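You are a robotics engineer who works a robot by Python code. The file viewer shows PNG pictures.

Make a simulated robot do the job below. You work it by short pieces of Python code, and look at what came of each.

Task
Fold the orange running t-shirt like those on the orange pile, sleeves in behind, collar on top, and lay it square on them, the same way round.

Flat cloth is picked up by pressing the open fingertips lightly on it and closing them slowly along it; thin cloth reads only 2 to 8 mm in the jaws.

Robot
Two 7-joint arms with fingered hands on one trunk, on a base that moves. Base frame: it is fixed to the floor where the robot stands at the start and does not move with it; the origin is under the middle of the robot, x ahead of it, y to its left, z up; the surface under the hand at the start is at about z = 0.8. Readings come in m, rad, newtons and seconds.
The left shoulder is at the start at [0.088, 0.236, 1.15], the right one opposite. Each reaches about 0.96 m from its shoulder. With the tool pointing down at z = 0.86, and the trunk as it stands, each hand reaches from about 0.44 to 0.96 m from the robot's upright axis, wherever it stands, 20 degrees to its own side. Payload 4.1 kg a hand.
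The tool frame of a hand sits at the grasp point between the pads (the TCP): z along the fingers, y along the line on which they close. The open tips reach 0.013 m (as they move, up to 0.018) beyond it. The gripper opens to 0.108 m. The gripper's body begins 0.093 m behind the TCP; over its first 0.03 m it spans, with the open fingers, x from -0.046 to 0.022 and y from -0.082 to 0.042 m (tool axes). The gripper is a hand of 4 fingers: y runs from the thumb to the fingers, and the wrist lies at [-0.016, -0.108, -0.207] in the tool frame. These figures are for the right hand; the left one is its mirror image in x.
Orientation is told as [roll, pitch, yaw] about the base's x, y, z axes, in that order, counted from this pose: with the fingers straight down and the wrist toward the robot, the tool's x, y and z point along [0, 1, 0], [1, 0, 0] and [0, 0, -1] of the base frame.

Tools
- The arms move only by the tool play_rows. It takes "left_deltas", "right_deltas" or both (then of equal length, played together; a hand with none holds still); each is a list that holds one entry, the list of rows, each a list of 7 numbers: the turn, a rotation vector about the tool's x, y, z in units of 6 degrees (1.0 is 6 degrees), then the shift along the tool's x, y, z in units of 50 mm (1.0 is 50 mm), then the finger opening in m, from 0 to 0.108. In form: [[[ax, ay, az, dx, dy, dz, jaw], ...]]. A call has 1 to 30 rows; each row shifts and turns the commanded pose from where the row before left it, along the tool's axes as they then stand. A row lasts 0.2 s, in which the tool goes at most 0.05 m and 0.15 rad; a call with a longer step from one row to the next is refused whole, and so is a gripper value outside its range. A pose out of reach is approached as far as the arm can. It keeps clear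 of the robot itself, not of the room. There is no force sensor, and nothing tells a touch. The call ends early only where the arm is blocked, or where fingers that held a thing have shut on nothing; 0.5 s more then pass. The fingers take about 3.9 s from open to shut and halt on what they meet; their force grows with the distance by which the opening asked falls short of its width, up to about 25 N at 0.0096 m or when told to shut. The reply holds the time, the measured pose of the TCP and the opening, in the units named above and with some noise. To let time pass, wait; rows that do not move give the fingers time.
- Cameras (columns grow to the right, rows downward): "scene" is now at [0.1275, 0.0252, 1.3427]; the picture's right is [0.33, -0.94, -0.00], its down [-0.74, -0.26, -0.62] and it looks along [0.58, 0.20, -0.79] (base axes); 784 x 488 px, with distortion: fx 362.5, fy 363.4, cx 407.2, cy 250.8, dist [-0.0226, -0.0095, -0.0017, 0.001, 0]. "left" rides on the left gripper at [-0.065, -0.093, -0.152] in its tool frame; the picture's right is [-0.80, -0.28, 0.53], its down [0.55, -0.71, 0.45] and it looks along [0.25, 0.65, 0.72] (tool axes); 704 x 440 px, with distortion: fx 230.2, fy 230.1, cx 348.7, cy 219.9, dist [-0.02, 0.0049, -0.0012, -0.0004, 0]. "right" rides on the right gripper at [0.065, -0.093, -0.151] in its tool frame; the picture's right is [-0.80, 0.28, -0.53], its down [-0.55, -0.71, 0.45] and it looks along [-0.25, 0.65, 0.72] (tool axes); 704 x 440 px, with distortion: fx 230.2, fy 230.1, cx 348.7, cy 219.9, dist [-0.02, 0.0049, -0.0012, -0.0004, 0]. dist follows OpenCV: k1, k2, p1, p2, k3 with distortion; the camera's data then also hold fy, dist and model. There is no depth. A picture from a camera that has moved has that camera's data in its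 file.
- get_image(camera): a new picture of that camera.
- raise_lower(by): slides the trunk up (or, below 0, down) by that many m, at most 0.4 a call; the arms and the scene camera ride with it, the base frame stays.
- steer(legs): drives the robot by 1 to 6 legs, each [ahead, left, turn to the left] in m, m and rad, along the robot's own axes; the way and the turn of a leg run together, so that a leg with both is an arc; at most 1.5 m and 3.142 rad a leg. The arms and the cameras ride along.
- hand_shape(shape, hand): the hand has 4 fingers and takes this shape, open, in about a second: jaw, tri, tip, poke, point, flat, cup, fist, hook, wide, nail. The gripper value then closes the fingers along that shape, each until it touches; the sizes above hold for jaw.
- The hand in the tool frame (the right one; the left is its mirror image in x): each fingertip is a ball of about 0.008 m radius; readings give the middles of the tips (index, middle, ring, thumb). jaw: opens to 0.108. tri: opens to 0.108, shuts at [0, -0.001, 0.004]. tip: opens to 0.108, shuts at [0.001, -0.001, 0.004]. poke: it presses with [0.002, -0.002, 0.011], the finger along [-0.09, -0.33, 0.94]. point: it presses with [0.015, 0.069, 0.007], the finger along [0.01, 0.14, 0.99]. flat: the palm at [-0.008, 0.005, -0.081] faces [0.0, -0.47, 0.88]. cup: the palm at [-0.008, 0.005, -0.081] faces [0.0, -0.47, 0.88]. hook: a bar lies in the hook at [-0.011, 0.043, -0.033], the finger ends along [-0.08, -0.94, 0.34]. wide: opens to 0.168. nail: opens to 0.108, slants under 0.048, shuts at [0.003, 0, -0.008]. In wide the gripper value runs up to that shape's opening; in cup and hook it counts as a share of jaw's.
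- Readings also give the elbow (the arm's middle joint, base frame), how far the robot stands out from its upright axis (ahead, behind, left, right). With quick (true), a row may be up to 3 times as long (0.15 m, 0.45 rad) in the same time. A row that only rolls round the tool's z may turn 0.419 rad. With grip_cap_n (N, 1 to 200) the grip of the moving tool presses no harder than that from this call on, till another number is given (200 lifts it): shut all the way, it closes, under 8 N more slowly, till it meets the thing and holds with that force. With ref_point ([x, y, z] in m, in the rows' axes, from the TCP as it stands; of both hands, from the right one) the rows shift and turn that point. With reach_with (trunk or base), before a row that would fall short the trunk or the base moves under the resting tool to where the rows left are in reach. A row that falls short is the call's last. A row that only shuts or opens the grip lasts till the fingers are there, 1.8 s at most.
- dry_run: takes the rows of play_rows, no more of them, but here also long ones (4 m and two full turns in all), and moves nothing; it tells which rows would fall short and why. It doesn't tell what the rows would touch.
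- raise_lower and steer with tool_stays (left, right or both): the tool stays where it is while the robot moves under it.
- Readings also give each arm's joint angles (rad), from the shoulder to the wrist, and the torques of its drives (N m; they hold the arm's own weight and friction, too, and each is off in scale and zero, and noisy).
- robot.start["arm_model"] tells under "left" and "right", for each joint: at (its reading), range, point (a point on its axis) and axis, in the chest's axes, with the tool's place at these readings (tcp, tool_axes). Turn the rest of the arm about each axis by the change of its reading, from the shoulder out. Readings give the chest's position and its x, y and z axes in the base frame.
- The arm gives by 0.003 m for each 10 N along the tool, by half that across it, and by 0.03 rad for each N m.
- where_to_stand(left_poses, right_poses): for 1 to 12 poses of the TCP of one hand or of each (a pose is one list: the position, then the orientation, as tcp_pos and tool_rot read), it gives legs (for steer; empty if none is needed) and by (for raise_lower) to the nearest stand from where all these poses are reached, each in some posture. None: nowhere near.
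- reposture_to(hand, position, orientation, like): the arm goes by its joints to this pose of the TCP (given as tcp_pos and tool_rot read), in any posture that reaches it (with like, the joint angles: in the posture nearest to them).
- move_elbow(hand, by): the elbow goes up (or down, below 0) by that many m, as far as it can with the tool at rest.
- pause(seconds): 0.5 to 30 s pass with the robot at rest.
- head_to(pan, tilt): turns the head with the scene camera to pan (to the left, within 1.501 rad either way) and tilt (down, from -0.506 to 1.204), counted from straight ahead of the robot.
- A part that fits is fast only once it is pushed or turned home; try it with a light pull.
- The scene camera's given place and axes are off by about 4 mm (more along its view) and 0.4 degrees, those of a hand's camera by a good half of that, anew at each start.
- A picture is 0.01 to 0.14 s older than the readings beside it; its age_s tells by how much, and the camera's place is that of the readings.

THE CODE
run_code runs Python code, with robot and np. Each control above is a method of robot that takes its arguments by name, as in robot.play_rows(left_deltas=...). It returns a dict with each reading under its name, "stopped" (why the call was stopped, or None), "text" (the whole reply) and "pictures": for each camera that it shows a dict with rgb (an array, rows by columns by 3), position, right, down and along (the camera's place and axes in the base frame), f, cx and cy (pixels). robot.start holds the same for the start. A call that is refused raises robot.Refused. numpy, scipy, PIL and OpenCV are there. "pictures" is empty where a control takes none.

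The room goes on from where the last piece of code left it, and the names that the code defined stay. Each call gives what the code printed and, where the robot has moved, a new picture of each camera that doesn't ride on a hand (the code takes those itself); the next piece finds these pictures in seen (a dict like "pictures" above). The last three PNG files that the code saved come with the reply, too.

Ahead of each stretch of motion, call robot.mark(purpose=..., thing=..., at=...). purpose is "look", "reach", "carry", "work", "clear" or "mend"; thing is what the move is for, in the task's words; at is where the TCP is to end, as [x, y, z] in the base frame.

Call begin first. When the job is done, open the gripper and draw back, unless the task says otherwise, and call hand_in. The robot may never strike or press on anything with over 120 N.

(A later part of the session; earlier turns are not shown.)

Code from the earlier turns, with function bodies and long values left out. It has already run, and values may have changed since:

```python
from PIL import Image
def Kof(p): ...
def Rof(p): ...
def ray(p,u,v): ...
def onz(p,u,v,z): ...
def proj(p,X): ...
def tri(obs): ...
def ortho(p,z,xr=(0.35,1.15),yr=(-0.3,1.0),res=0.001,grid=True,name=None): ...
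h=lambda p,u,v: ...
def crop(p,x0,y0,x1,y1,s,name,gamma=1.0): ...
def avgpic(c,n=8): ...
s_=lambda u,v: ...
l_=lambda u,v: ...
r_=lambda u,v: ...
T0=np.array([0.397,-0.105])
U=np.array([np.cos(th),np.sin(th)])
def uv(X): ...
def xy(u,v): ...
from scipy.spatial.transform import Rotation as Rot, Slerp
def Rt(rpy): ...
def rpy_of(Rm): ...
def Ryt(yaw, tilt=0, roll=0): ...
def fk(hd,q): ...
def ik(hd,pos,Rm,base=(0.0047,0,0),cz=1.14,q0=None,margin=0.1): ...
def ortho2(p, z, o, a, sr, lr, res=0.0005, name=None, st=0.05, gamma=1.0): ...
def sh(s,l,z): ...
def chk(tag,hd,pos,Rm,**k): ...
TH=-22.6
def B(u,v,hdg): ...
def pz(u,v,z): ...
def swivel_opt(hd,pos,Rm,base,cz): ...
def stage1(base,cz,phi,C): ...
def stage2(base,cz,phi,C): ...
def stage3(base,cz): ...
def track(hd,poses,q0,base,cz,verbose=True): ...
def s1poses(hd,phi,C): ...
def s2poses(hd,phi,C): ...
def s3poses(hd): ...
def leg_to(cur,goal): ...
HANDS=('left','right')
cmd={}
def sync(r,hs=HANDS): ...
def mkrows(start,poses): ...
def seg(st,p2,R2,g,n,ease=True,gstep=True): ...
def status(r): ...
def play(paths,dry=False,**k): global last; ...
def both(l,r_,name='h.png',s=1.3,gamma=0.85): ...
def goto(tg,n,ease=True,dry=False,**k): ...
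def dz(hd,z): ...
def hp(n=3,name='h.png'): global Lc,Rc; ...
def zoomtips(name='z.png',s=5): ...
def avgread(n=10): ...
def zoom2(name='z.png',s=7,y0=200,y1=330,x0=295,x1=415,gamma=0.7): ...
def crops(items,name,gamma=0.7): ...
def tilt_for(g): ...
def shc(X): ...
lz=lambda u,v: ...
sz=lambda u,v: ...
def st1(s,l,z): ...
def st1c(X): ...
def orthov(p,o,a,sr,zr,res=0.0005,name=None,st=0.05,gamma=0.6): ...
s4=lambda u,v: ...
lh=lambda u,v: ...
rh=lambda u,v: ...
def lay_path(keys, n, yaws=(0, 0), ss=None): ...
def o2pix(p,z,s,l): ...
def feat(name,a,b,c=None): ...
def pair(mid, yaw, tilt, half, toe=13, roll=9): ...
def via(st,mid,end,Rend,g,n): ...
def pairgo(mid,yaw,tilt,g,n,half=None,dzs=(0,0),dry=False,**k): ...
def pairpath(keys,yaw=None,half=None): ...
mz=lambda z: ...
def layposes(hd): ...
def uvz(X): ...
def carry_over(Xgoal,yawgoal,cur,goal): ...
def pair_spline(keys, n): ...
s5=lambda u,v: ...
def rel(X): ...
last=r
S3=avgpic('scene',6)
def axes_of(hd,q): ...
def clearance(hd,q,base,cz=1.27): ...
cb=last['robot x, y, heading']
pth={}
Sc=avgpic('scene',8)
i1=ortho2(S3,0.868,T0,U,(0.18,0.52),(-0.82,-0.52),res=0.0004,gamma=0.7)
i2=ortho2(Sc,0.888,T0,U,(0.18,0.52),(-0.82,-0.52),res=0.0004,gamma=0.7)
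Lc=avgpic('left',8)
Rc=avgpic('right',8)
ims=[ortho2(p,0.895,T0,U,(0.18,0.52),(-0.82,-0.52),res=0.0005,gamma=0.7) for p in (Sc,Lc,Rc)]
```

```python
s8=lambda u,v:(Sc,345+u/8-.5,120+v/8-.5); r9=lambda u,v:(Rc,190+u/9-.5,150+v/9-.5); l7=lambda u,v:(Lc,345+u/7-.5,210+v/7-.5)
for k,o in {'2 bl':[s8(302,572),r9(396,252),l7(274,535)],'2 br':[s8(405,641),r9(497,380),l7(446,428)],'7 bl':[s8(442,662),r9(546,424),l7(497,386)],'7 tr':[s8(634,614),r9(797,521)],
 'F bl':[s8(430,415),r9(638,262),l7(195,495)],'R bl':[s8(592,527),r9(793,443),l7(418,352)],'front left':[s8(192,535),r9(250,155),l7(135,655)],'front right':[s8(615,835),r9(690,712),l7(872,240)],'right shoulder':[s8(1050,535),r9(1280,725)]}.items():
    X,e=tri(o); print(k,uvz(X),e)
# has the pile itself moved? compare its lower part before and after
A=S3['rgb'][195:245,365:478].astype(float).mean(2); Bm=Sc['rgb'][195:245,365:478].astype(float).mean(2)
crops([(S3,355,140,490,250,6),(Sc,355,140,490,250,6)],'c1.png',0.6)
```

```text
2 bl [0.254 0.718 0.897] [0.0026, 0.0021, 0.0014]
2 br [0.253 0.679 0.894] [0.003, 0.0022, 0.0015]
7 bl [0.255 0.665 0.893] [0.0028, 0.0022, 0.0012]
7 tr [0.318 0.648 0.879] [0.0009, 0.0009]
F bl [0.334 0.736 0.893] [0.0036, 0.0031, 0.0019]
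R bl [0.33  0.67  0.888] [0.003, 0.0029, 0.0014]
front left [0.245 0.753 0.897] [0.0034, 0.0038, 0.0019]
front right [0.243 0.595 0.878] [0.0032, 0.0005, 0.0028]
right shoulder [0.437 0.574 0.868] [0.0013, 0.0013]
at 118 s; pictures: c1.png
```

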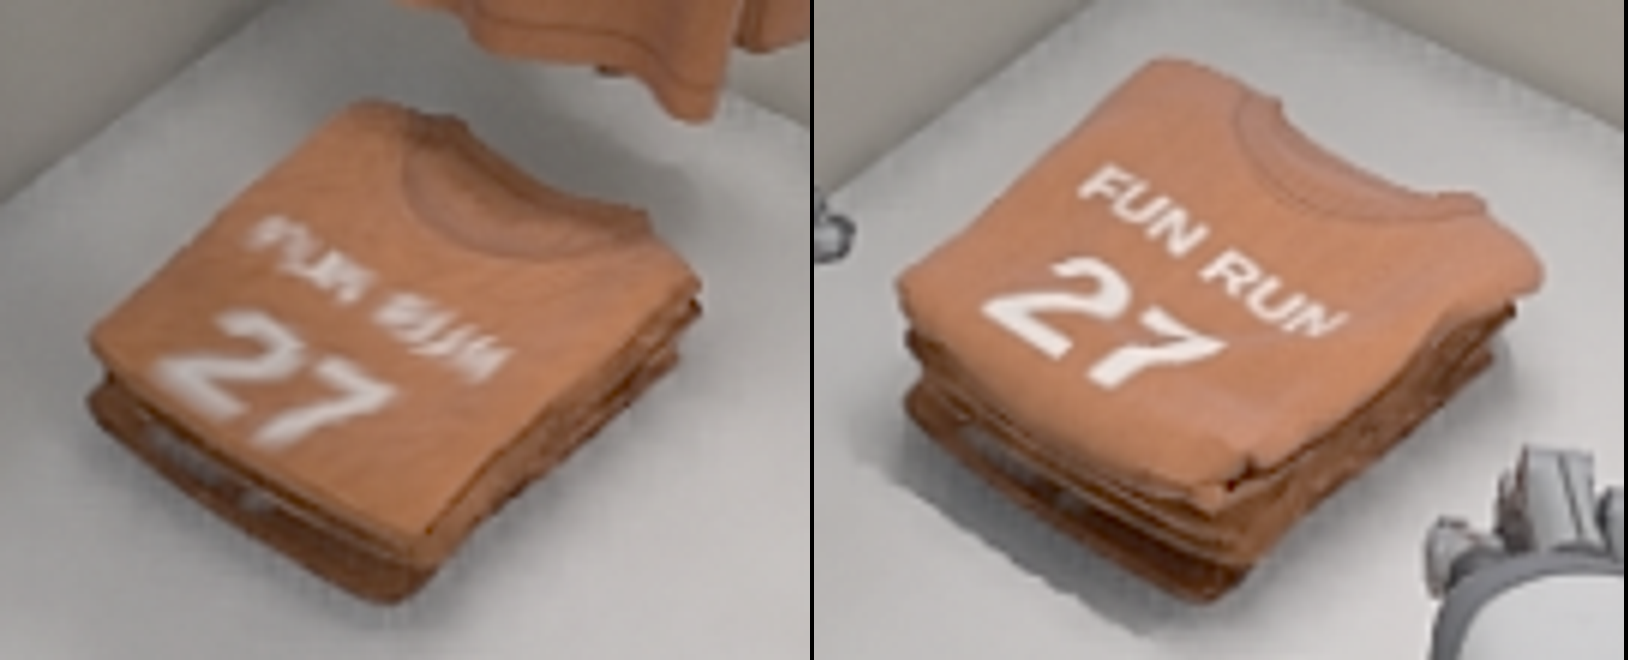

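Request:
hand_in()

```text
Handed in.
```

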